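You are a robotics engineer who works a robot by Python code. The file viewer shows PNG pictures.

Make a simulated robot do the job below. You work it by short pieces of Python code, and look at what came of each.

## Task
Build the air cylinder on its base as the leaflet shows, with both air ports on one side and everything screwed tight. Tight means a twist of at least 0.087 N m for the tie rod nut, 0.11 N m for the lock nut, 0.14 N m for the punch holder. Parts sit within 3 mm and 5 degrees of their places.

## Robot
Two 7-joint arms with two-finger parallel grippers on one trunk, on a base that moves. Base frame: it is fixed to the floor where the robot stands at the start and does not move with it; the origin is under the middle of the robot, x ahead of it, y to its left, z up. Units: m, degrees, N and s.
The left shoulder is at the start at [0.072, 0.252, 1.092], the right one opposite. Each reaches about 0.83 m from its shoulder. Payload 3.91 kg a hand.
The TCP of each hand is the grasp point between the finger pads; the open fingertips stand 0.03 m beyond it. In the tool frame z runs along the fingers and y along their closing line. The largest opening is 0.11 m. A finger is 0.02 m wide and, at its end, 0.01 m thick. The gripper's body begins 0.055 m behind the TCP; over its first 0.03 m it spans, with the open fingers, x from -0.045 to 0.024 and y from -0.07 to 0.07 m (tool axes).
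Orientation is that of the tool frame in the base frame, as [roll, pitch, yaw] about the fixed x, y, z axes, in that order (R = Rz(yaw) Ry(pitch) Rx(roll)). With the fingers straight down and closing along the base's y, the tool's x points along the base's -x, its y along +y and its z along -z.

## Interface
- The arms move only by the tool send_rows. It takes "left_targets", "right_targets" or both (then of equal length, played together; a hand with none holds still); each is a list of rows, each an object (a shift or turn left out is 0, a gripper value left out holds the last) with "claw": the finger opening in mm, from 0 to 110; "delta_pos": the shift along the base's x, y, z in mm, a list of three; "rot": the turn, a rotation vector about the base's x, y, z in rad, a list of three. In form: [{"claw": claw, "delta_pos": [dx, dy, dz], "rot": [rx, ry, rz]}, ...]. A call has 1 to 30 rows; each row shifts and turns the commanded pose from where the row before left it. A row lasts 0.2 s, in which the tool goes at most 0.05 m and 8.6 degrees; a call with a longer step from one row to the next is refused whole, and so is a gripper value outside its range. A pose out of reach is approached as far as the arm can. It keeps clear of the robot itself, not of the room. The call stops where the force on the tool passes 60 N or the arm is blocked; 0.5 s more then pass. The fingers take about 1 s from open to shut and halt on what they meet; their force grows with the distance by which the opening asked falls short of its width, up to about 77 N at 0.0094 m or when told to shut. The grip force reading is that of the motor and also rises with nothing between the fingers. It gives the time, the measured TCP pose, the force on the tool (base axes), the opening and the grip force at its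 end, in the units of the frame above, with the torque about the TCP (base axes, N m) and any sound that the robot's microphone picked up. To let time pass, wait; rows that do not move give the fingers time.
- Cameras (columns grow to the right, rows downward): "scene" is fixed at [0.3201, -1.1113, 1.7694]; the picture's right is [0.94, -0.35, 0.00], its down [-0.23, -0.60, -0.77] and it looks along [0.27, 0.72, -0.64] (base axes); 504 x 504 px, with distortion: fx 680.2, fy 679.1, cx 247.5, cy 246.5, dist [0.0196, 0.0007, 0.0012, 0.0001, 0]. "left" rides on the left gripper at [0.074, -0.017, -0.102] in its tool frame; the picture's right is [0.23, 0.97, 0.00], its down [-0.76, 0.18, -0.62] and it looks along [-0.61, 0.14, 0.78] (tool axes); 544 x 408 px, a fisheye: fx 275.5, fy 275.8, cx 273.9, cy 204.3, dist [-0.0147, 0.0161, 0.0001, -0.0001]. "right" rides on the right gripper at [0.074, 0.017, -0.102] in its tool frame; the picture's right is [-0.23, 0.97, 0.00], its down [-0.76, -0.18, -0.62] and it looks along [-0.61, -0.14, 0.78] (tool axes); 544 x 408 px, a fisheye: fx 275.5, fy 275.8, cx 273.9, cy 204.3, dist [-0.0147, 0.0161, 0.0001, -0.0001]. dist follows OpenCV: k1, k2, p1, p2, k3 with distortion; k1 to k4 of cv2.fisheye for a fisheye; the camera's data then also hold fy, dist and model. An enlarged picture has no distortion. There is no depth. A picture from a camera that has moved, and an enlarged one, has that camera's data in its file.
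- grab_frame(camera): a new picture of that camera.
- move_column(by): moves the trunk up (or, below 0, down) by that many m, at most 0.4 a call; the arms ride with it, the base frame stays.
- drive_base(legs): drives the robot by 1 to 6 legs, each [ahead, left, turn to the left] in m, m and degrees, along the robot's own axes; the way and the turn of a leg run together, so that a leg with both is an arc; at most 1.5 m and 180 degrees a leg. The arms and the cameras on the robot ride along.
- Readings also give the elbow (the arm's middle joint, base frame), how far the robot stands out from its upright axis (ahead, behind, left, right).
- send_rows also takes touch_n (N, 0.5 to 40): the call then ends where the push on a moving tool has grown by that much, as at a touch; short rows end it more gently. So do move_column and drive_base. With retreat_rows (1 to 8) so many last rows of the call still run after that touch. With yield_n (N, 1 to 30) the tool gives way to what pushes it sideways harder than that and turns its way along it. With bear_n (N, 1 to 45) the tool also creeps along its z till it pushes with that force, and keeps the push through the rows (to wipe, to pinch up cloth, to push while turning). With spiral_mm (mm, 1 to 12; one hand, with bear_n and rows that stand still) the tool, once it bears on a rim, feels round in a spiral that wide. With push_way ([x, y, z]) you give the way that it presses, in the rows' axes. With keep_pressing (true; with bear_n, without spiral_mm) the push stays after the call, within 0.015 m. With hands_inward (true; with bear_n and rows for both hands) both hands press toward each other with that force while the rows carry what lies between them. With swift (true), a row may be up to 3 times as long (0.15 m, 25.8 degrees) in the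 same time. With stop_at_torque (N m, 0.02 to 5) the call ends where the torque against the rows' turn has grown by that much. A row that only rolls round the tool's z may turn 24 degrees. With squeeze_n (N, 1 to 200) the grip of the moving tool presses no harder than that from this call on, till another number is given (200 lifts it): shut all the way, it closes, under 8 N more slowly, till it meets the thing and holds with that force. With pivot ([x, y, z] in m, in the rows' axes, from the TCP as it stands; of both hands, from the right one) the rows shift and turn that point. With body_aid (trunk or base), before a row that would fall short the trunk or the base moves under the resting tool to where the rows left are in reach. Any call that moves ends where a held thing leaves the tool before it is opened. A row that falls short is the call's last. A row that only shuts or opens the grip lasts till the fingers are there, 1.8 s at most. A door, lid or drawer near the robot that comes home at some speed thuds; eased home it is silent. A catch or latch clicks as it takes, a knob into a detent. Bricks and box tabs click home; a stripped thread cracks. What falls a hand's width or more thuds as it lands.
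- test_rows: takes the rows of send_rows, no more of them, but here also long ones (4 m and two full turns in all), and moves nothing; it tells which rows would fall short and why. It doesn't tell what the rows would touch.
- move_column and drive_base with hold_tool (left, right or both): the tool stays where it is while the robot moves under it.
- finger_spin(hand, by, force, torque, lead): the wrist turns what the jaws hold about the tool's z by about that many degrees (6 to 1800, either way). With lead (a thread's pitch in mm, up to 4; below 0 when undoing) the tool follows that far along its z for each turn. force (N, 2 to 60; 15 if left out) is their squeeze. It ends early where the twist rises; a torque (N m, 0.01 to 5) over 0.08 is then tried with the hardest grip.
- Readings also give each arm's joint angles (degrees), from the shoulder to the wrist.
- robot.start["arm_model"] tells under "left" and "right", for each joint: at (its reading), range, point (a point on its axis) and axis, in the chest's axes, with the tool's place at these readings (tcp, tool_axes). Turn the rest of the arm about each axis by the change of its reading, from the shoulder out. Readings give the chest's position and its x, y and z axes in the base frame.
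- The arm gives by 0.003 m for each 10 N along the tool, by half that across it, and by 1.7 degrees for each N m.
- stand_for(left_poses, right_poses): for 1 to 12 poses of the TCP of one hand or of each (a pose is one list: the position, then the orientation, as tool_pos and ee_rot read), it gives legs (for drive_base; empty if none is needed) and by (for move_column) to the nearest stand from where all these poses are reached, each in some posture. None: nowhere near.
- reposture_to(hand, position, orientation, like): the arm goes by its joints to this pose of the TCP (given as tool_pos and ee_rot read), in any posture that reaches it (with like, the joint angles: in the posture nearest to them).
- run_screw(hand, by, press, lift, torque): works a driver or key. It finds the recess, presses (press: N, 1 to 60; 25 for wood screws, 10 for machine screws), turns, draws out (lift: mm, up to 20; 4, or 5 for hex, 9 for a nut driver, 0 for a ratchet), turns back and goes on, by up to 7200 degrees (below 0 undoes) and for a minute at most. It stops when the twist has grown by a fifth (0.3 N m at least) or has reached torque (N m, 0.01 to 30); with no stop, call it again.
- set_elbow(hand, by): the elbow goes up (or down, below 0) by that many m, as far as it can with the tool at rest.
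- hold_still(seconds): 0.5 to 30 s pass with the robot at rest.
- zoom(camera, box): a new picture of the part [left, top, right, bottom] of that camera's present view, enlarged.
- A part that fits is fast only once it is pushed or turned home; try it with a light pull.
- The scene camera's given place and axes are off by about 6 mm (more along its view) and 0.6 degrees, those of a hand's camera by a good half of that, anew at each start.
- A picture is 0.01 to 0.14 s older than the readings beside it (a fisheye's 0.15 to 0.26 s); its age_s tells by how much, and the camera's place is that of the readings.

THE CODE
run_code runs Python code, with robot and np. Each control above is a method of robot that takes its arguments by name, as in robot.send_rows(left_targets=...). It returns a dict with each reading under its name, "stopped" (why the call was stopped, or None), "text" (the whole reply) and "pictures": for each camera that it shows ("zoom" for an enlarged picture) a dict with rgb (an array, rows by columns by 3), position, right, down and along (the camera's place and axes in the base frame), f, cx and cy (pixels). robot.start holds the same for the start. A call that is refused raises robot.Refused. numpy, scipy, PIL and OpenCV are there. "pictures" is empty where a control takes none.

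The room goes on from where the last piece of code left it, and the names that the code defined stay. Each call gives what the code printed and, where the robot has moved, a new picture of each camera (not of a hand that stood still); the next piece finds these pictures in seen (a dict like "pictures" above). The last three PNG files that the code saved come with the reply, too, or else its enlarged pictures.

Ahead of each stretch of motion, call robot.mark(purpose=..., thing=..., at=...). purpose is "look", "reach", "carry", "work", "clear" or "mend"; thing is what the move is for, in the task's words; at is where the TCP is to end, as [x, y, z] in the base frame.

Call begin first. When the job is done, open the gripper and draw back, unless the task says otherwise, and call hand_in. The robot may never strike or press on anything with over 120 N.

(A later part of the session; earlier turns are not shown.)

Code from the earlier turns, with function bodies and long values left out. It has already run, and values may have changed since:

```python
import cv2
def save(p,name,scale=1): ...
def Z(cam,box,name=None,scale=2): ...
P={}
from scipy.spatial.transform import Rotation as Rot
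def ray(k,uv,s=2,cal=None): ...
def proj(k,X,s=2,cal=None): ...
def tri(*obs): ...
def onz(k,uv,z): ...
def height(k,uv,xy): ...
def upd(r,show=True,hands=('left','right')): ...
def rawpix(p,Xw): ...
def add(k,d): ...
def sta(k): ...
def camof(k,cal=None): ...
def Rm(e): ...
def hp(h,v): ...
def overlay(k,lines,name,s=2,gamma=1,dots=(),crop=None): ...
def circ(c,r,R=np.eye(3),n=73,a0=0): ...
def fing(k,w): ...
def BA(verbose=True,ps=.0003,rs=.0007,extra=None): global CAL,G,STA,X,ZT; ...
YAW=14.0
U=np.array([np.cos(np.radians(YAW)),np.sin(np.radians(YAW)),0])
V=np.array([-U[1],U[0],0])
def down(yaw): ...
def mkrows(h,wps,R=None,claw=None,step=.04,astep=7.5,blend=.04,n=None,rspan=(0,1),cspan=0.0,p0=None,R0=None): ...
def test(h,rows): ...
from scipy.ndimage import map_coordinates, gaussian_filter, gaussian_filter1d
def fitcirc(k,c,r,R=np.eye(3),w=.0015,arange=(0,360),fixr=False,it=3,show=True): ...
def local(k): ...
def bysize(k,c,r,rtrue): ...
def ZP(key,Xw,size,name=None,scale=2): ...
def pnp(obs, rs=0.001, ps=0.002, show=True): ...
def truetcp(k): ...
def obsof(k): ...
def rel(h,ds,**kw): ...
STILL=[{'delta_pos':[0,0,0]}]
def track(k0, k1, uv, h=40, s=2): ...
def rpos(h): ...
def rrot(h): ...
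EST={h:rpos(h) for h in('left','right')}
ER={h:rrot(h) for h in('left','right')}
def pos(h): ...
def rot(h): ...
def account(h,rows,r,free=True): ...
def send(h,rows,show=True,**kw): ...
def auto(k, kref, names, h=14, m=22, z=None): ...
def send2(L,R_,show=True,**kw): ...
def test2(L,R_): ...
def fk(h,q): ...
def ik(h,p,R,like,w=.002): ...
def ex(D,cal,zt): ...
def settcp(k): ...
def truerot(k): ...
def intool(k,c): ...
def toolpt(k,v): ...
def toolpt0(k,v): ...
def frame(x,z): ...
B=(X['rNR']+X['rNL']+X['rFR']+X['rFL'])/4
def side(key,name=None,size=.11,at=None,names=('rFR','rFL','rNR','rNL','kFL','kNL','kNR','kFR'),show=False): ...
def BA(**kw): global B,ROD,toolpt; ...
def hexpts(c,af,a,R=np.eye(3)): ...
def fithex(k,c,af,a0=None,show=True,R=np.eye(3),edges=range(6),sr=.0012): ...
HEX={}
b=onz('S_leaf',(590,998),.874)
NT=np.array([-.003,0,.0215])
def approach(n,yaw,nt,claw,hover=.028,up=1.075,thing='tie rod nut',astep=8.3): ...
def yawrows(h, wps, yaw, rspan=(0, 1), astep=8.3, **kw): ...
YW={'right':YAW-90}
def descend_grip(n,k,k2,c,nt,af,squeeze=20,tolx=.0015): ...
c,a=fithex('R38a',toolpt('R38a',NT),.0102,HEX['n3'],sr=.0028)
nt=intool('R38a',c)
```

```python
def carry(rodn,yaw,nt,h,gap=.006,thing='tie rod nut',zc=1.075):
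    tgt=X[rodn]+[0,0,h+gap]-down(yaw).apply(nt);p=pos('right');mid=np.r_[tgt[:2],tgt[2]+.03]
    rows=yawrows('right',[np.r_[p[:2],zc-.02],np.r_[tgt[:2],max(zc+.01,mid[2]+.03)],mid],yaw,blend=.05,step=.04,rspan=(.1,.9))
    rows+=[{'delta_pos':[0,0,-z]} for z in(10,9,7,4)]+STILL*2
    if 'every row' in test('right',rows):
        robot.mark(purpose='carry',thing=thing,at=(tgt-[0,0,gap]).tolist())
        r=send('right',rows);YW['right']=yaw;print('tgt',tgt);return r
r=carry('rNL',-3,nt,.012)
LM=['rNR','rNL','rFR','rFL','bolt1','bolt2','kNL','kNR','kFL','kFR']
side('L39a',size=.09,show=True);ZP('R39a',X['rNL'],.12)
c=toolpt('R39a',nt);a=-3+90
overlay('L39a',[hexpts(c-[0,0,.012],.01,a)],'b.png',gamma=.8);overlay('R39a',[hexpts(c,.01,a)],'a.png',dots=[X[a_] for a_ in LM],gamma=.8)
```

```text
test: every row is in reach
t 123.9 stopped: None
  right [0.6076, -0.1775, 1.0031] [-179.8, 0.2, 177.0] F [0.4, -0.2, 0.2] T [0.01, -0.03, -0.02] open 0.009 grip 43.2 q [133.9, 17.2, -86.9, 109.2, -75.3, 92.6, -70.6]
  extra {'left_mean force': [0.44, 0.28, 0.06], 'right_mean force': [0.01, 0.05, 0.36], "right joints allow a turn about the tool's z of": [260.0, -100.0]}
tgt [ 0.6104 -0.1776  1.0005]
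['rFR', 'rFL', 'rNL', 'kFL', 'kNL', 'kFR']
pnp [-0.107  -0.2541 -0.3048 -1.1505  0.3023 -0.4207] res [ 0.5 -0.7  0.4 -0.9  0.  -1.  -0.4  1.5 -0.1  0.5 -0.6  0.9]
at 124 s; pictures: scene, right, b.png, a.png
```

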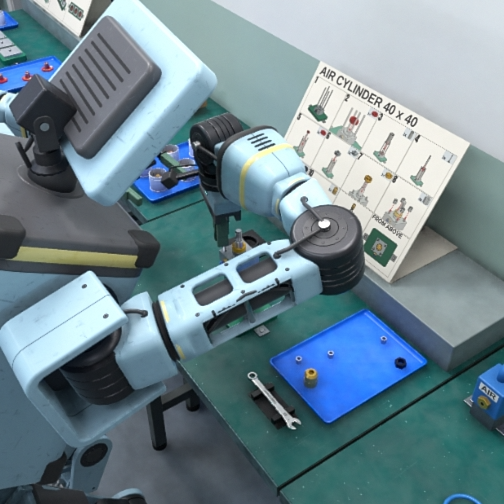

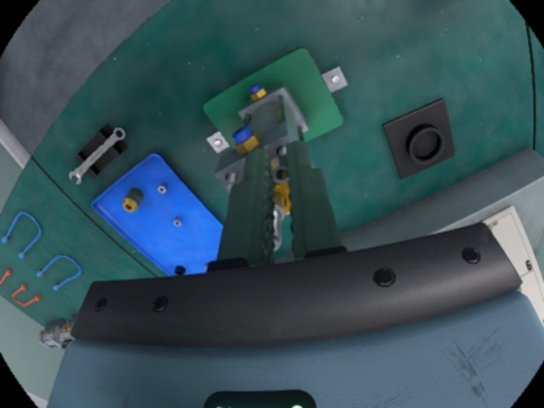

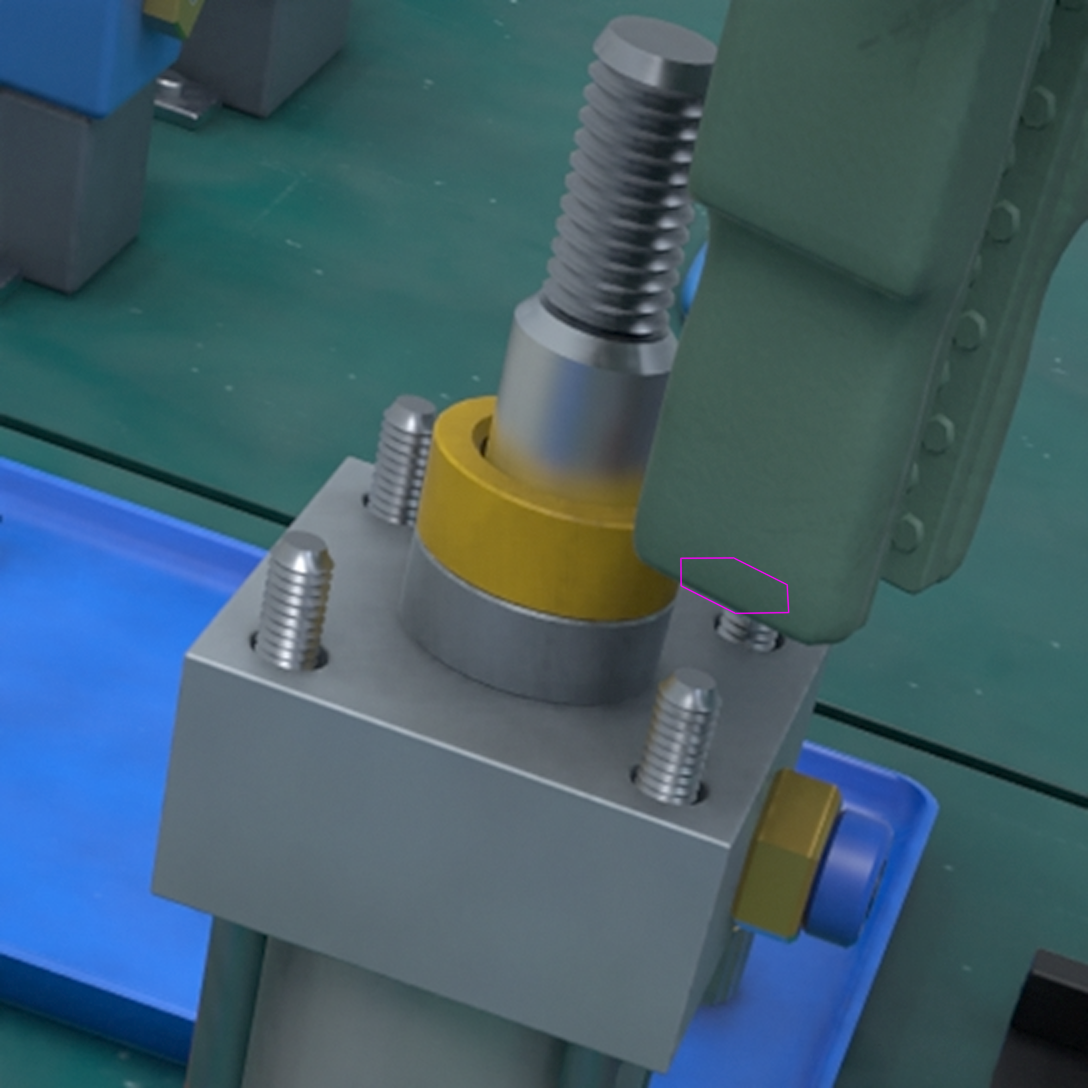

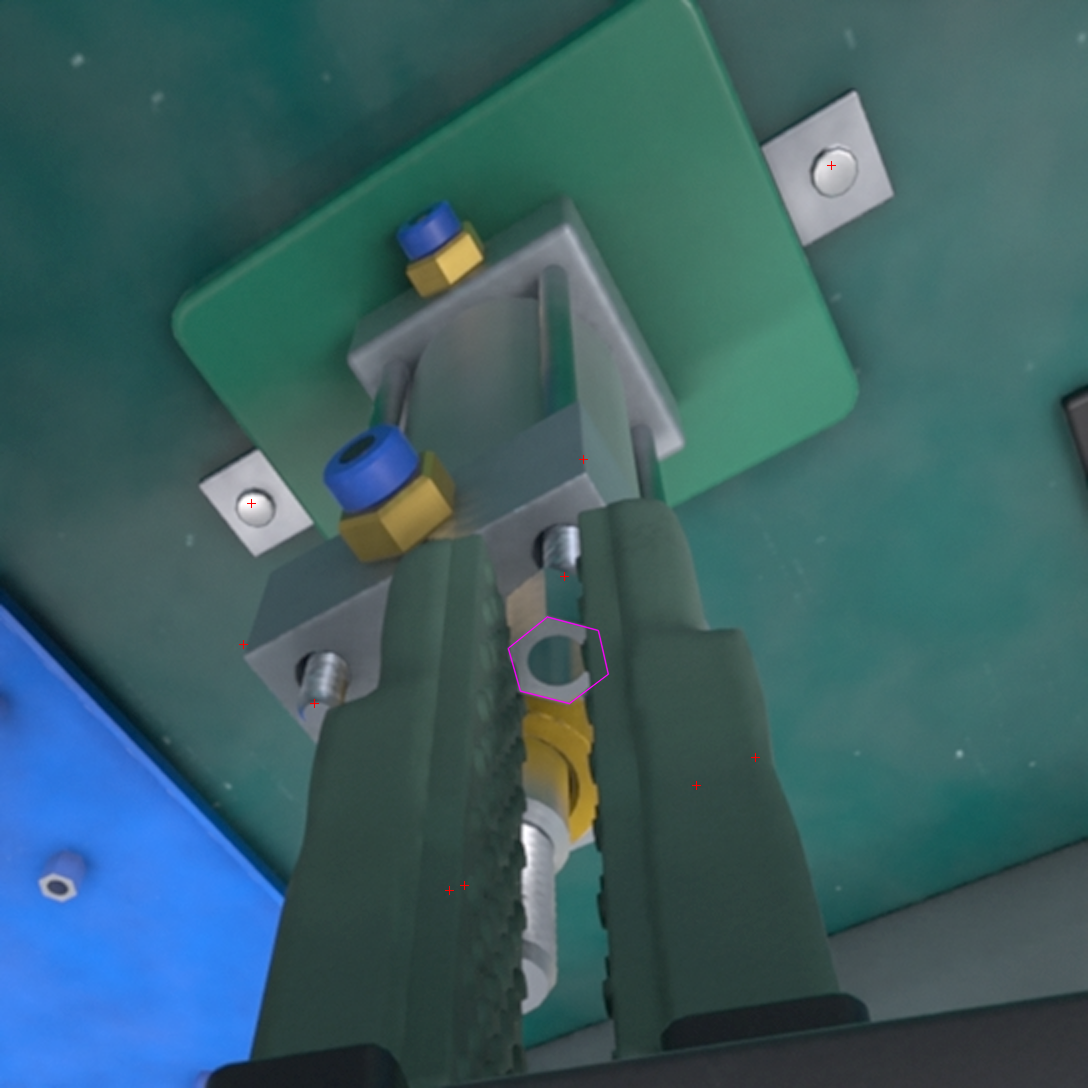

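```python
ZP('S39',B+[0,0,.005],.11)
overlay('S39',[hexpts(c,.01,a)],'b.png',dots=[X[a_] for a_ in LM],gamma=.8)
P['R39a']['sig']=1.2
o=dict(bolt1=(255,509),bolt2=(834,173),kNL=(587,473),kNR=(246,657),n1=(58,887),speck10=(189,541),speck8=(78,60))
T=pnp({'R39a':o});print(toolpt('R39a',nt+[0,0,.012])-X['rNL'],proj('R39a',X['rNR']))
pnp({'L39a':dict(rFL=(305,541),rNL=(696,680),rFR=(417,405))},ps=.001)
for n,uv in dict(kFL=(186,655),kNL=(731,846),kFR=(349,457)).items(): print(n,(onz('L39a',uv,X[n][2])-X[n])*1e3)
```

```text
pnp [ 0.0419 -1.9266  0.027  -0.2459 -1.7237 -0.0958] res [  -0.6    0.8    0.2    0.     0.4    0.     0.8   -0.3  -70.1 -134.6    0.4   -0.    -0.7    1.2]
[-0.0027 -0.001   0.0078] [318.0963 716.5963]
pnp [ 0.0034 -0.2086 -0.2871 -1.3296 -0.2224  0.4935] res [ 0.4  0.9 -0.6 -0.7 -0.  -0.1]
kFL [ 0.4105 -0.5655  0.    ]
kNL [ 0.1702 -0.2873  0.    ]
kFR [ 0.3246 -0.3154  0.    ]
at 124 s; pictures: b.png
```

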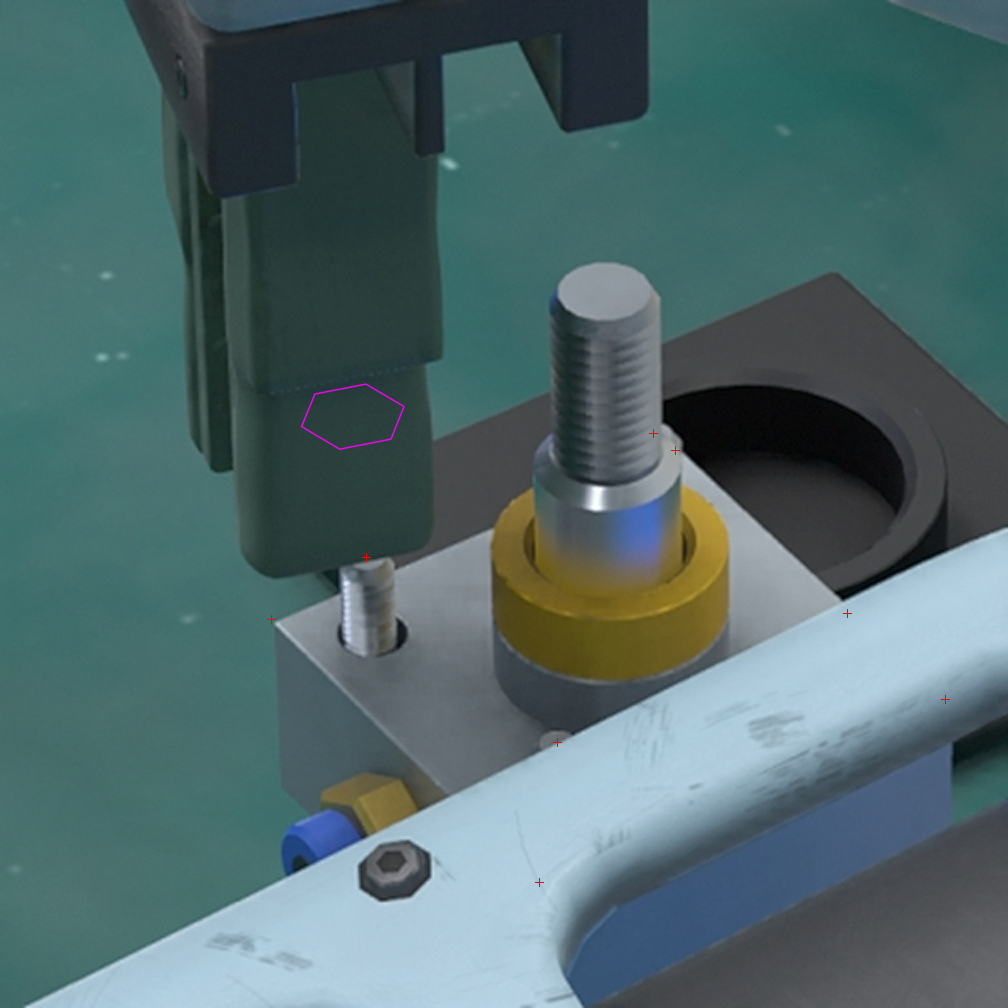

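```python
for n,d in dict(kNL=(.2,-.6),kNR=(.2,-.45),kFL=(.35,-.55),kFR=(.3,-.4)).items(): X[n]=X[n]+np.r_[d,0]/1e3
o['n2']=o.pop('n1');T=pnp({'R39a':o});e=toolpt('R39a',nt+[0,0,.012])-X['rNL'];print(e)
def auto(k,kref,names,h=14,sr=.004,thr=.55):
    out={};g=lambda kk: gaussian_filter(P[kk]['rgb'].astype(np.float32).mean(-1),.6);A,Bm=g(kref),g(k)
    def grad(im): return np.hypot(cv2.Sobel(im,cv2.CV_32F,1,0,ksize=5),cv2.Sobel(im,cv2.CV_32F,0,1,ksize=5))
    for n in names:
        size=.0027 if n[0] in 'rk' else .007;px=size/h/2
        def samp(im,kk,hh):
            t=np.arange(-hh,hh+1)*px;Q=X[n]+np.stack([*np.meshgrid(t,t),np.zeros((len(t),len(t)))],-1);uv=proj(kk,Q,1)
            return map_coordinates(im,[uv[...,1],uv[...,0]],order=1,mode='nearest').astype(np.float32)
        M=int(sr/px);R_=cv2.matchTemplate(grad(samp(Bm,k,2*h+M)),grad(samp(A,kref,2*h)),cv2.TM_CCOEFF_NORMED);_,mx,_,l=cv2.minMaxLoc(R_)
        uv=proj(k,X[n]+[(l[0]-M)*px,(l[1]-M)*px,0])
        if mx>thr and (uv>10).all() and (uv<1078).all(): out[n]=tuple(uv)
        else: print('miss',n,round(mx,2))
    return out
KN=[40]
def nk(c_='R'):
    KN[0]+=1;return '%s%da'%(c_,KN[0])
def locate(kref,names,at,size=.12):
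    k=nk();ZP(k,at,size);P[k]['sig']=1.2;T=pnp({k:auto(k,kref,names)});EST['right']=T.copy();return k
r=send('right',[{'delta_pos':[-e[0]*450,-e[1]*450,-2.3]}]*2+STILL*2)
names=['bolt1','bolt2','kNL','kNR','speck10','speck8']
k=locate('R39a',names,X['rNL']);e=toolpt(k,nt+[0,0,.012])-X['rNL'];print(e)
overlay(k,[hexpts(toolpt(k,nt),.01,a)],'a.png',dots=[X[a_] for a_ in LM],gamma=.8,crop=(200,400,800,800))
```

```text
pnp [ 0.559  -0.1595  0.238  -0.8994 -1.3758 -0.1185] res [-0.3  0.2  0.6 -0.5 -0.8  0.6  0.8 -0.2  0.5 -0.6 -0.1  0.2 -1.  -0.1]
[-0.0027 -0.0014  0.008 ]
t 124.8 stopped: None
  right [0.6099, -0.1754, 0.9976] [-179.8, 0.2, 177.0] F [-0.7, 0.7, -0.6] T [0.0, -0.01, 0.02] open 0.009 grip 43.1 q [133.4, 17.0, -87.4, 108.8, -76.0, 92.2, -70.9]
  extra {'left_mean force': [-0.34, 0.06, -0.42], 'right_mean force': [0.03, 0.26, 0.18], "right joints allow a turn about the tool's z of": [260.0, -100.0]}
pnp [-0.7697  1.2771  0.6644 -0.0583 -0.1479  0.3185] res [ 0.6  0.5  1.1  0.4 -0.4 -0.6 -1.  -0.1  0.1 -0.1  0.5  0.3]
[ 0.0003 -0.      0.0027]
at 125 s; pictures: scene, right, a.png
```

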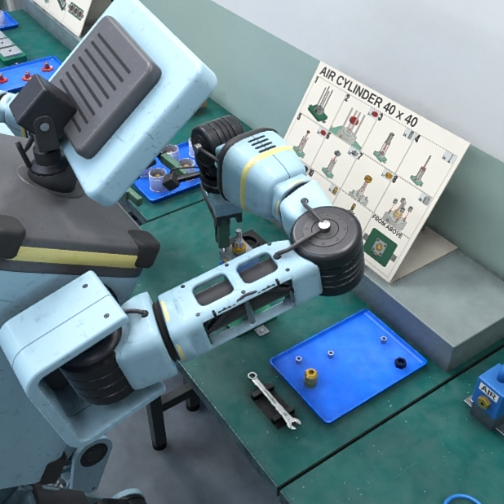

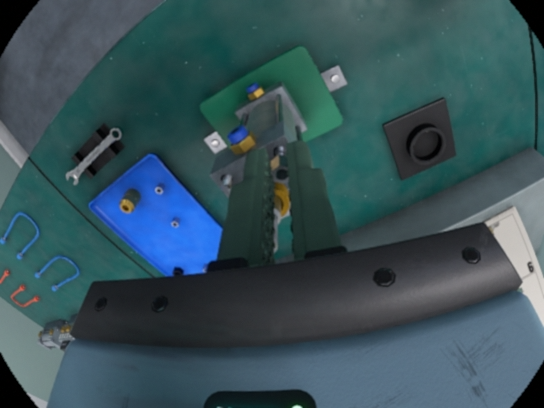

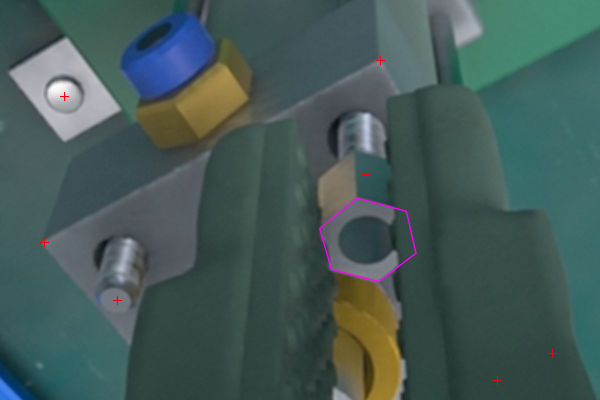

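```python
r=send('right',[{'delta_pos':[0,0,-.8]}]*18,touch_n=4)
k=locate('R39a',names,X['rNL']);e=toolpt(k,nt+[0,0,.012])-X['rNL'];print(e)
overlay(k,[hexpts(toolpt(k,nt),.01,a)],'a.png',dots=[X[a_] for a_ in LM],gamma=.8,crop=(200,400,800,800))
kl=nk('L');side(kl,size=.09);overlay(kl,[],'b.png',crop=(500,500,1000,950))
```

```text
t 128.4 stopped: stopped in row 15 (right hand): the force on the tool changed by as much as was asked; the commanded pose now lies on the row's line, as far along as the tool got
  right [0.6109, -0.1777, 0.988] [-179.8, 0.2, 177.0] F [-0.4, 0.5, 0.6] T [-0.02, 0.01, -0.01] open 0.009 grip 43.0 q [132.5, 17.2, -88.0, 109.3, -77.1, 91.6, -70.6]
  extra {"right joints allow a turn about the tool's z of": [260.0, -100.0], 'stopped in row 15 (right hand)': "the force on the tool changed by as much as was asked; the commanded pose now lies on the row's line, as far along as the tool got"}
miss kNL 0.49
pnp [-0.1881  0.7632  0.3855 -0.502  -0.7632 -0.8661] res [ 0.   0.1  0.6  0.  -1.  -0.3  0.7 -0.1  0.2  0.4]
[-0.0003  0.0001 -0.0068]
at 128 s; pictures: scene, right, a.png, b.png
```

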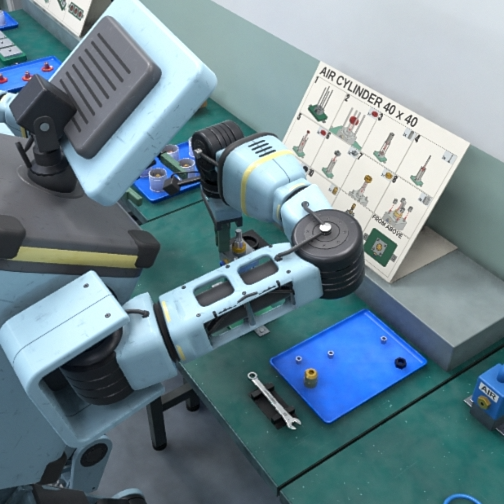

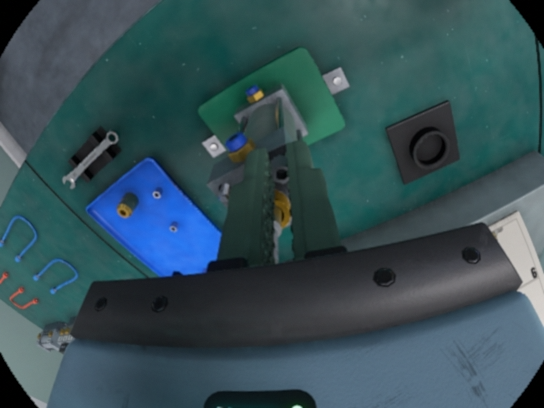

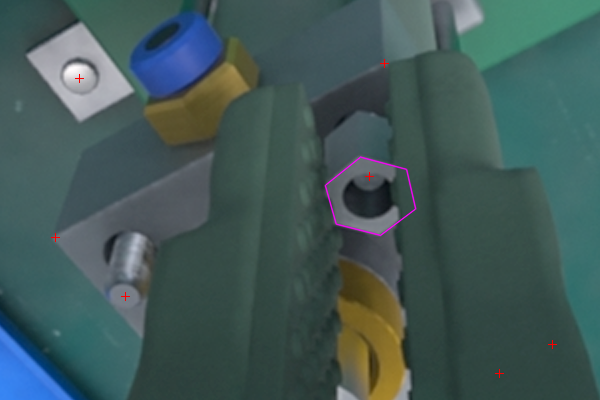

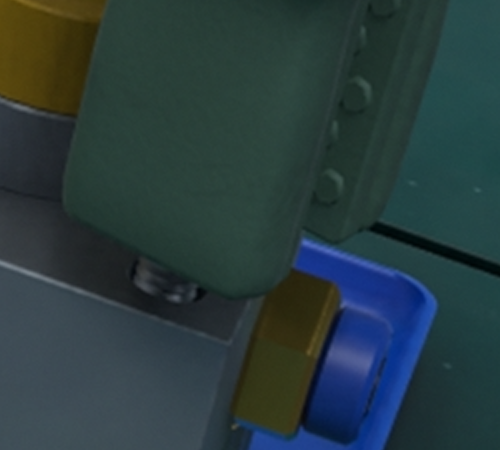

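```python
def piv(x): return down(YW['right']).apply([x,0,0]).tolist()
def brief(r,tag=''):
    print(tag,'t',r['time'],'p',r['right_tool_pos'],'yaw',round((r['right_ee_rot'][2])%360-180,1),'F',r.get('right_mean force',r['right_contact_force']),'T',r['right_ft_torque'],'open',r['right_opening'],'grip',r['right_grip_force'],r.get('heard',''),(r['stopped'] or '')[:110])
def turn(deg,n,x,dz=0,pre=(),post=(),**kw):
    rows=list(pre)+[{'rot':[0,0,float(np.radians(deg/n))],'delta_pos':[0,0,dz/n]}]*n+list(post)
    r=upd(robot.send_rows(right_targets=rows,pivot=piv(x),**kw),False)
    y=r['right_ee_rot'][2]-180;exp=YW['right']+deg
    YW['right']=exp if not r['stopped'] else exp+((y-exp+180)%360-180)
    return r
robot.mark(purpose='work',thing='tie rod nut',at=(pos('right')-[0,0,.003]).tolist())
r=turn(-58,8,nt[0],dz=-.2,pre=[{'delta_pos':[0,0,-.8]}],post=STILL*2,stop_at_torque=.12);brief(r)
k=nk();ZP(k,X['rNL'],.12);overlay(k,[],'a.png',dots=[X[a_] for a_ in LM],gamma=.8);print(k)
kl=nk('L');ZP(kl,X['rNL'],.06,'b.png',1)
```

```text
t 130.7 p [0.6122, -0.1746, 0.9879] yaw -61.1 F [-0.03, 3.06, 0.08] T [0.0, -0.01, 0.01] open 0.009 grip 43.2  
R44a
at 131 s; pictures: scene, right, a.png, b.png
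```

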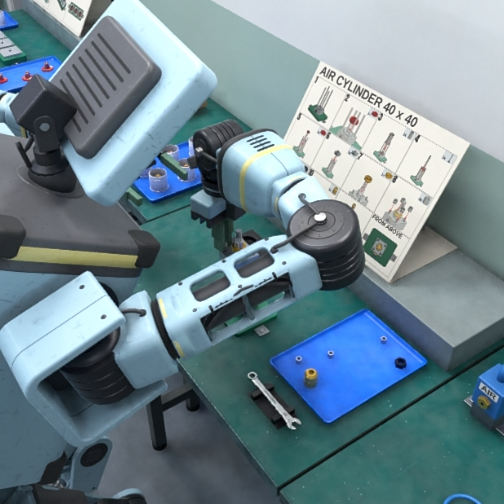

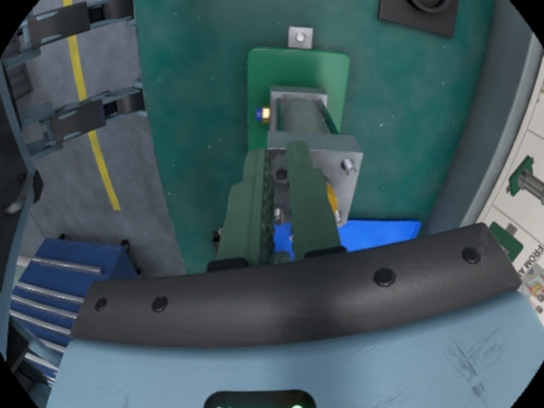

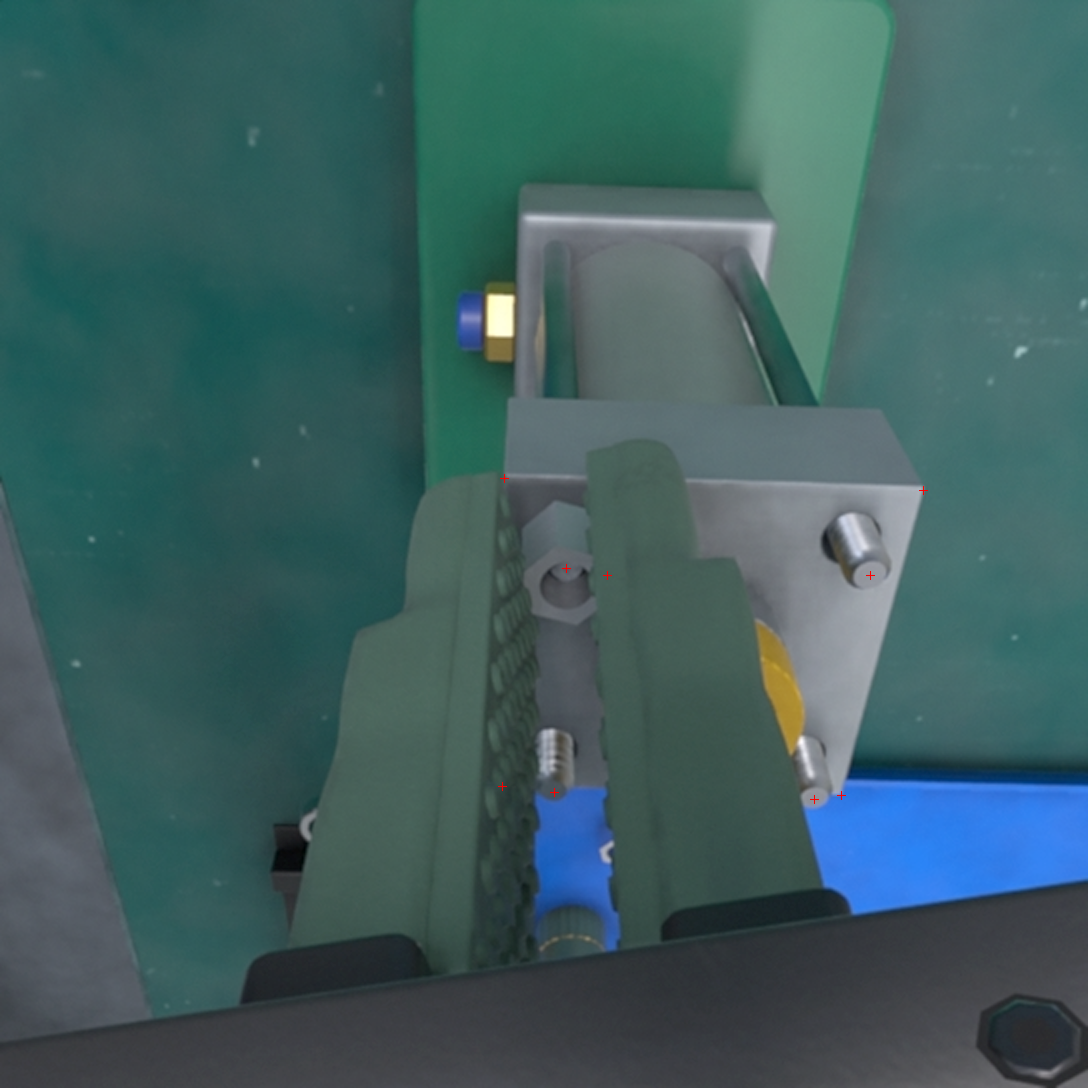

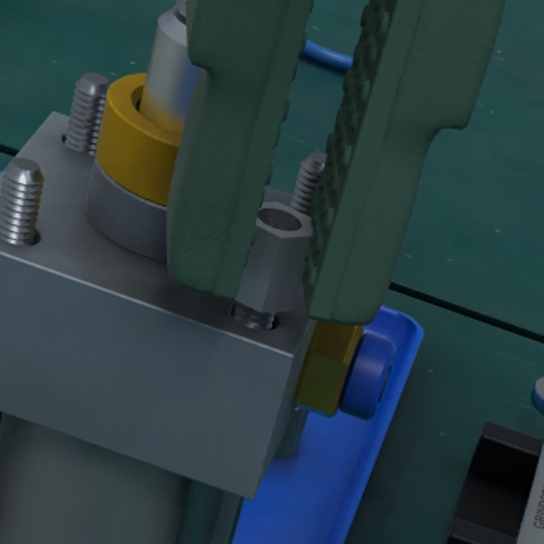

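```python
KL0=kl
def stroke(x,dz=-.17,op=17.,cl=7.5,n=3,tq=.1,deg=60,show=True):
    r=turn(deg,3,x,pre=[{'claw':op}],post=[{'delta_pos':[0,0,dz]},{'claw':cl}])
    if r['stopped']: brief(r,'back');return r
    r=turn(-deg,n,x,stop_at_torque=tq)
    if show or r['stopped'] or r.get('heard'): brief(r,'turn')
    return r
def nuth(name=None):
    kl=nk('L');ZP(kl,X['rNL'],.06,name,1);a=np.array(track(KL0,kl,(560,437),h=32));b=np.array(track(KL0,kl,(585,712),h=30));print('nut rel px',(a-[560,437])-(b-[585,712]))
for i in range(3):
    r=stroke(nt[0])
    if r['stopped']: break
nuth('b.png')
```

```text
turn t 133.9 p [0.6129, -0.1737, 0.9873] yaw -61.1 F [-2.2, 1.2, 0.5] T [0.03, 0.02, -0.02] open 0.0093 grip 25.1  
turn t 137.1 p [0.6137, -0.1733, 0.9857] yaw -61.0 F [-0.1, -0.9, -0.9] T [-0.04, -0.04, 0.0] open 0.0093 grip 21.0  
turn t 140.3 p [0.6122, -0.1748, 0.9872] yaw -61.2 F [0.8, -0.2, 2.4] T [-0.03, -0.02, 0.0] open 0.0093 grip 20.4  
nut rel px [-1  7]
at 140 s; pictures: scene, b.png
```

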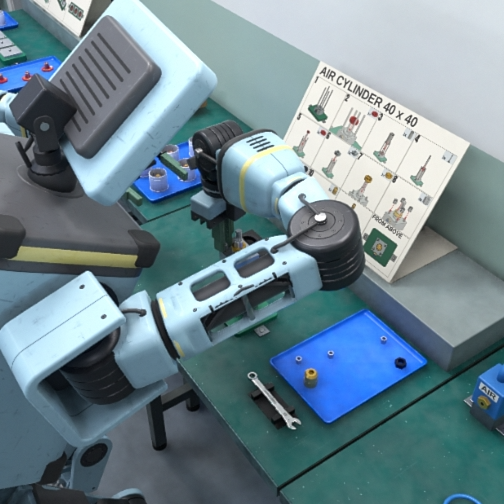

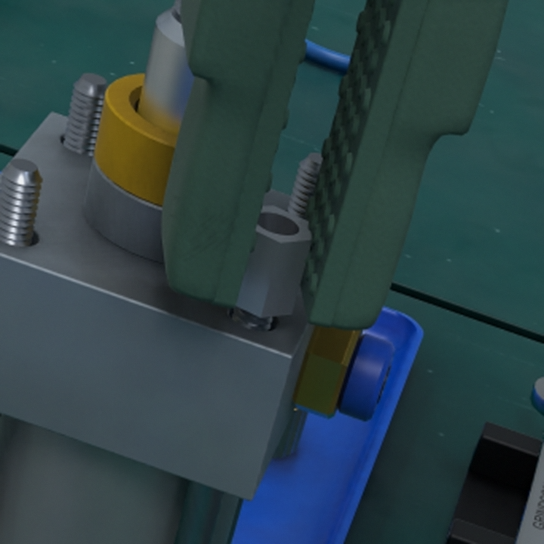

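```python
def nutpos(rodn,zt=.0215,name=None):
    k=nk();ZP(k,X[rodn],.06);y=Rot.from_matrix(truerot(k)).as_euler('xyz',degrees=True)[2]
    c,rr=fitcirc(k,toolpt(k,[nt[0],0,zt]),.00325,w=.0016,fixr=True,show=False)
    if name: overlay(k,[circ(c,.00325)],name,s=1,gamma=.7)
    return intool(k,c)
for i in range(10):
    r=stroke(nt[0],dz=-.15)
    if r['stopped']: break
    if i%5==4: nuth('b.png');print(nutpos('rNL',name='a.png'))
```

```text
turn t 143.8 p [0.6125, -0.1745, 0.9874] yaw -61.4 F [-0.1, -1.5, 2.5] T [-0.03, 0.0, 0.02] open 0.0093 grip 21.2  
turn t 147.3 p [0.6127, -0.1746, 0.9854] yaw -60.8 F [-0.2, -2.3, -0.2] T [-0.09, 0.07, 0.0] open 0.0094 grip 16.4  
turn t 150.8 p [0.6124, -0.175, 0.9865] yaw -61.4 F [1.0, -0.1, 0.3] T [-0.05, 0.0, 0.0] open 0.0094 grip 19.2  
turn t 154.2 p [0.6114, -0.1739, 0.9849] yaw -61.4 F [1.3, 3.2, 0.2] T [0.01, 0.01, -0.02] open 0.0094 grip 19.4  
turn t 157.5 p [0.6123, -0.1731, 0.9869] yaw -61.4 F [1.0, 0.0, -0.6] T [0.02, -0.02, 0.01] open 0.0094 grip 16.7  
nut rel px [-5 18]
[-0.0028  0.0001  0.0215]
turn t 160.8 p [0.6123, -0.1729, 0.9866] yaw -61.2 F [1.9, 3.3, 0.7] T [0.01, -0.04, 0.02] open 0.0094 grip 19.5  
turn t 164.0 p [0.6128, -0.1753, 0.9843] yaw -61.1 F [-1.2, 2.6, 0.1] T [0.07, 0.0, 0.03] open 0.0094 grip 16.3  
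turn t 167.3 p [0.6124, -0.1737, 0.9861] yaw -61.0 F [1.3, 1.9, 0.2] T [0.11, -0.03, 0.0] open 0.0093 grip 16.9  
turn t 170.8 p [0.6118, -0.1732, 0.9859] yaw -61.1 F [2.9, 0.8, -0.2] T [0.04, -0.08, 0.03] open 0.0091 grip 21.4  
turn t 174.0 p [0.6124, -0.1748, 0.9841] yaw -61.3 F [1.2, 2.4, -0.2] T [0.08, 0.02, 0.05] open 0.0091 grip 20.7  
nut rel px [-7 29]
[-0.0028 -0.      0.0215]
at 174 s; pictures: scene, b.png, a.png
```

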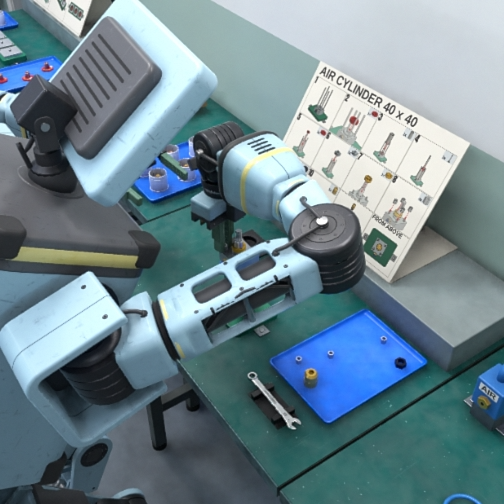

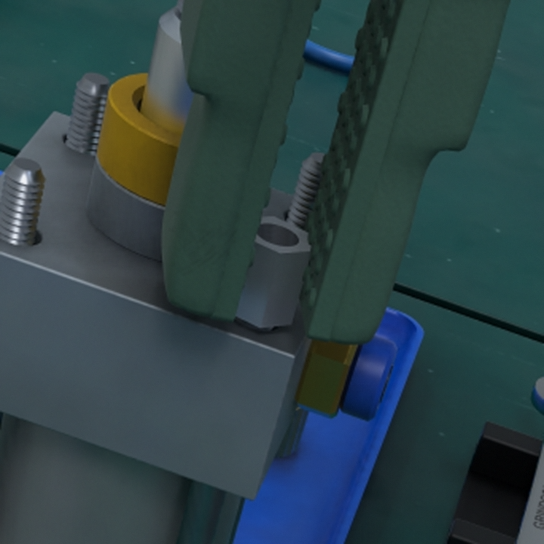

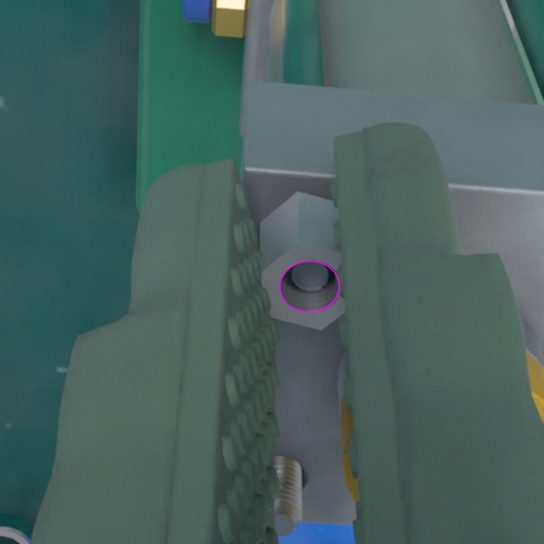

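```python
for i in range(9):
    r=stroke(nt[0],dz=-.1,n=4 if i<2 else 6)
    if r['stopped']: break
nuth('b.png');print(nutpos('rNL',name='a.png'),YW)
```

```text
turn t 177.3 p [0.6126, -0.174, 0.9849] yaw -61.1 F [0.7, 4.7, 1.0] T [0.08, -0.01, 0.02] open 0.0092 grip 20.4  
turn t 181.3 p [0.613, -0.1744, 0.9845] yaw -61.0 F [1.1, 2.0, 0.8] T [0.02, -0.01, 0.02] open 0.0092 grip 18.6  
turn t 185.0 p [0.6118, -0.1741, 0.9858] yaw -61.1 F [1.7, 2.1, -0.1] T [0.06, -0.02, 0.02] open 0.0095 grip 16.5  
turn t 188.9 p [0.6123, -0.1743, 0.985] yaw -61.2 F [0.4, 2.3, 0.0] T [0.01, -0.04, 0.04] open 0.0094 grip 19.7  
turn t 192.7 p [0.6129, -0.1738, 0.9852] yaw -61.0 F [0.3, 3.6, -0.1] T [0.13, -0.01, 0.0] open 0.0094 grip 18.0  
turn t 196.6 p [0.6135, -0.1753, 0.9844] yaw -61.0 F [1.9, 1.1, 3.5] T [0.05, -0.07, 0.05] open 0.0097 grip 16.2  
turn t 201.2 p [0.6141, -0.1742, 0.9836] yaw -61.0 F [-0.8, 2.5, -1.8] T [0.07, 0.0, 0.03] open 0.0096 grip 16.8  
turn t 204.9 p [0.6131, -0.1739, 0.9853] yaw -61.0 F [1.9, 2.0, 0.5] T [0.04, -0.02, 0.07] open 0.0096 grip 19.9  
turn t 208.9 p [0.6123, -0.1737, 0.985] yaw -61.0 F [0.4, 4.5, 0.5] T [0.12, -0.04, -0.01] open 0.0096 grip 20.0  
nut rel px [-11  50]
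[-0.003   0.0002  0.0215] {'right': -61}
at 209 s; pictures: scene, b.png, a.png
```

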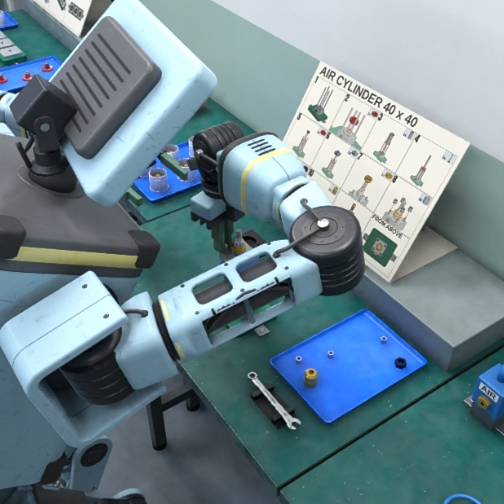

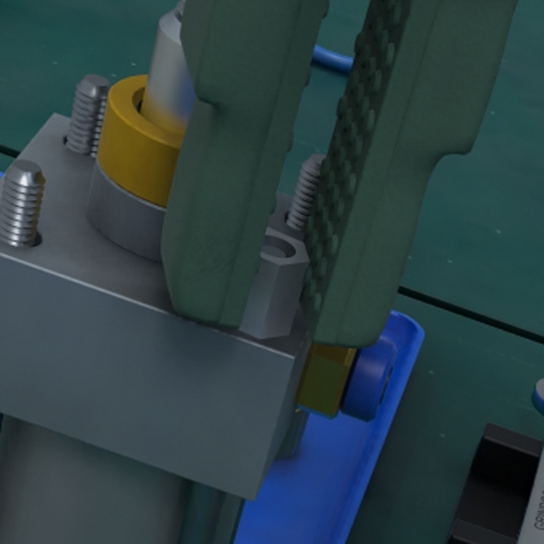

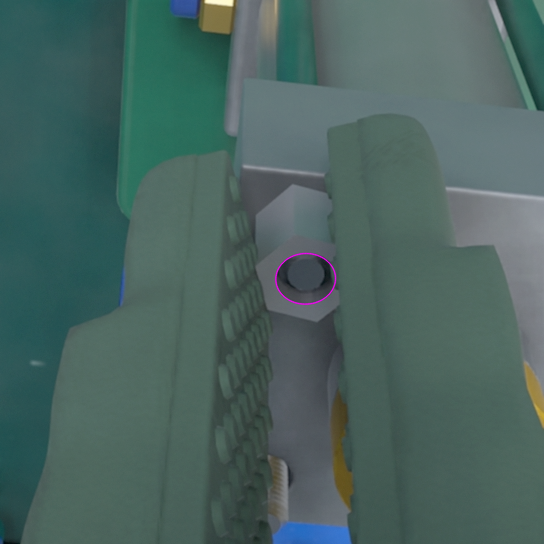

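```python
for i in range(4):
    r=stroke(nt[0],dz=-.1,n=6,cl=6.)
    nuth('b.png')
    if r['stopped']: break
print(nutpos('rNL',name='a.png'),YW,r['text'][-400:])
```

```text
turn t 213.2 p [0.6128, -0.1732, 0.984] yaw -61.3 F [1.2, 3.5, 0.2] T [0.16, -0.08, 0.04] open 0.0096 grip 20.7  
nut rel px [-14  51]
turn t 217.1 p [0.6109, -0.1754, 0.984] yaw -25.1 F [-0.5, 1.4, -0.1] T [0.0, -0.03, 0.03] open 0.0092 grip 22.5  stopped in row 4 (right hand): the torque grew by the amount asked; the commanded pose is now the measured one
nut rel px [-53  18]
[-0.0017  0.0002  0.0215] {'right': -25.099999999999994} ool's z of: [240.0, -120.0]
trunk travel left (down, up): [-0.358, 0.157]
robot x, y, heading: [0.214, -0.2587, 13.9]
stands out: [0.473, 0.304, 0.652, 0.375]
chest position: [0.2645, -0.2475, 1.1043]
chest axes: [[0.8388, 0.2068, -0.5037], [-0.2394, 0.9709, 0.0], [0.489, 0.1206, 0.8639]]
stopped in row 4 (right hand): the torque grew by the amount asked; the commanded pose is now the measured one
at 217 s; pictures: scene, right, b.png, a.png
```

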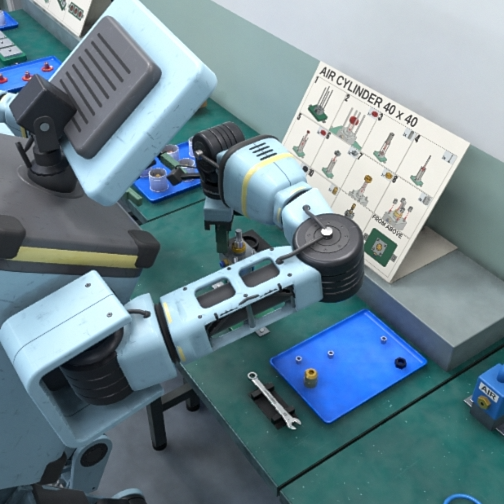

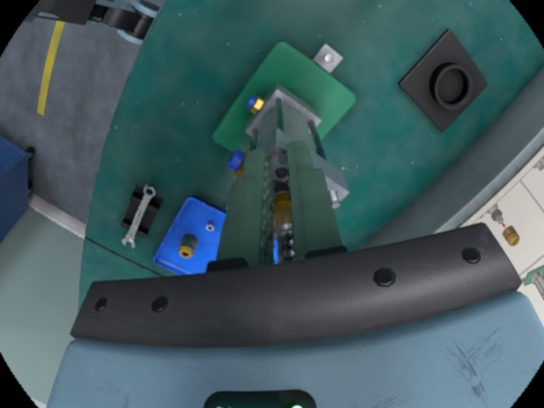

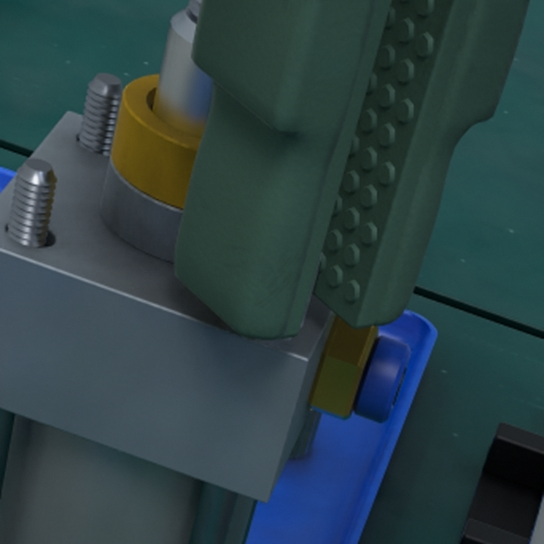

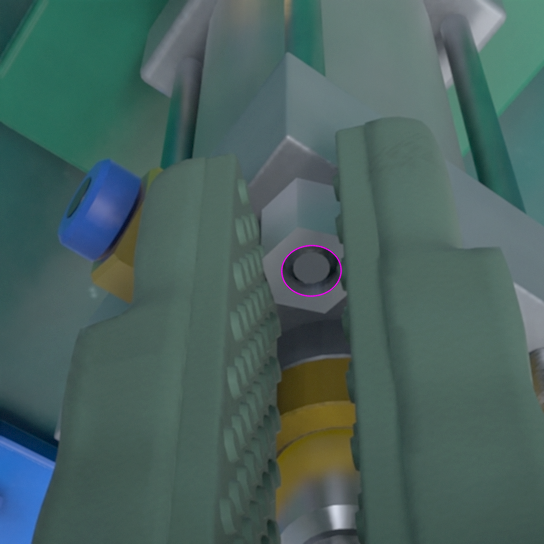

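```python
def tz(r,x):
    F=np.array(r.get('right_mean force',r['right_contact_force']));return r['right_ft_torque'][2]-np.cross(piv(x),F)[2]
for i in range(10):
    r=turn(-3,1,nt[0],post=STILL,stop_at_torque=.3);brief(r,'step %.3f'%tz(r,nt[0]))
    if r['stopped'] or tz(r,nt[0])>.15: break
print(nutpos('rNL',name='a.png'),YW)
```

```text
step 0.117 t 217.7 p [0.6109, -0.1752, 0.984] yaw -27.9 F [1.0, 0.5, 0.0] T [-0.01, -0.01, 0.12] open 0.0092 grip 22.4  
step 0.149 t 218.3 p [0.6109, -0.1751, 0.984] yaw -30.9 F [-0.2, 0.4, -0.3] T [0.04, 0.01, 0.15] open 0.0093 grip 23.9  
step 0.139 t 218.8 p [0.6109, -0.1749, 0.984] yaw -33.8 F [0.1, 0.3, 0.1] T [-0.02, -0.05, 0.14] open 0.0093 grip 23.5  
step 0.171 t 219.4 p [0.6113, -0.1749, 0.9841] yaw -36.9 F [-1.4, 0.8, -0.2] T [0.01, 0.05, 0.17] open 0.0094 grip 24.2  
[-0.0017  0.0002  0.0215] {'right': -37.099999999999994}
at 219 s; pictures: scene, right, a.png
```

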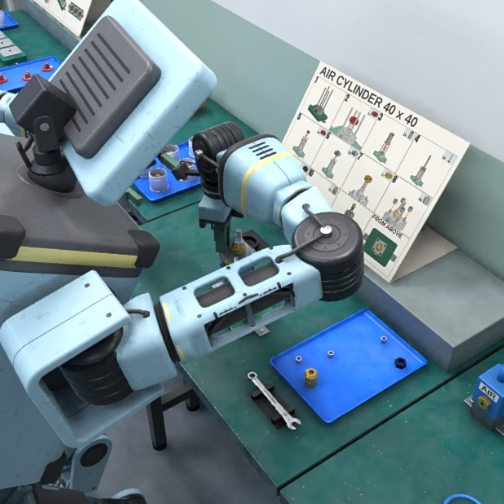

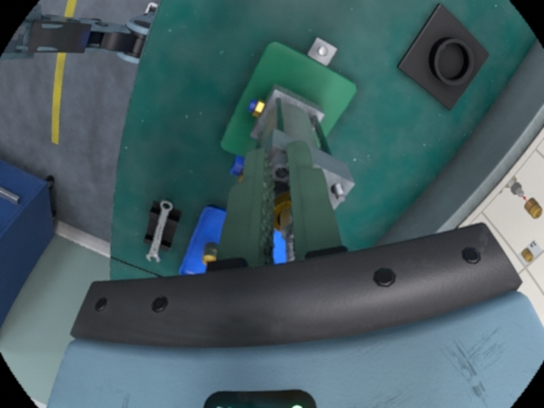

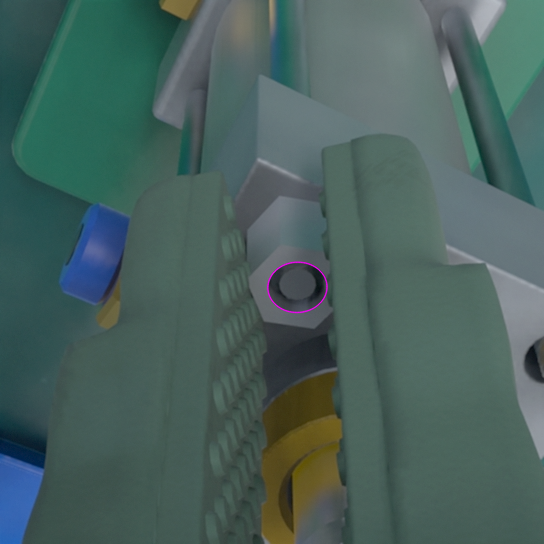

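```python
def release(rodn,x,op=18.,thing='tie rod nut',z=None):
    robot.mark(purpose='clear',thing=thing,at=[*rpos('right')[:2].tolist(),1.06])
    r=upd(robot.send_rows(right_targets=[{'claw':op}]),False);brief(r,'released')
    p=X[rodn]-np.array(piv(x));EST['right']=np.r_[(p[:2]+rpos('right')[:2])/2,rpos('right')[2]];ER['right']=down(YW['right'])
def look_nut(n,af=.01):
    k=nk();ZP(k,X[n],.07);c,a=fithex(k,X[n],af+.0002,HEX[n],sr=.0052)
    print(intool(k,c),'misaligned',(a-90-Rot.from_matrix(truerot(k)).as_euler('xyz',degrees=True)[2]+30)%60-30)
    overlay(k,[hexpts(c,af,a)],'a.png',s=1);return k,c
release('rNL',-.002)
r=approach('n1',-121,NT,24)
k,c=look_nut('n1')
kl=nk('L');side(kl,'b.png',size=.09)
```

```text
released t 220.1 p [0.6123, -0.1749, 0.9844] yaw -37.0 F [-0.88, 0.18, 0.03] T [-0.02, -0.02, 0.03] open 0.0178 grip 0.0  
test: every row is in reach
t 223.4 stopped: None
  right [0.6904, -0.3598, 0.8674] [-179.8, -0.1, 58.8] F [0.8, 0.1, -0.2] T [0.0, 0.0, 0.0] open 0.0235 grip 0.0 q [123.8, 49.9, -100.0, 120.1, -91.6, 82.3, 25.1]
  extra {'left_mean force': [-0.37, -0.15, -0.04], 'right_mean force': [0.4, 0.05, -0.09], "right joints allow a turn about the tool's z of": [140.0, -190.0]}
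R57a [ 0.691  -0.3628  0.8164] flat normal 29.6 af 10.13 score 12.6
[-0.0018  0.0027  0.0518] misaligned 0.8141726505251654
at 223 s; pictures: scene, right, a.png, b.png
```

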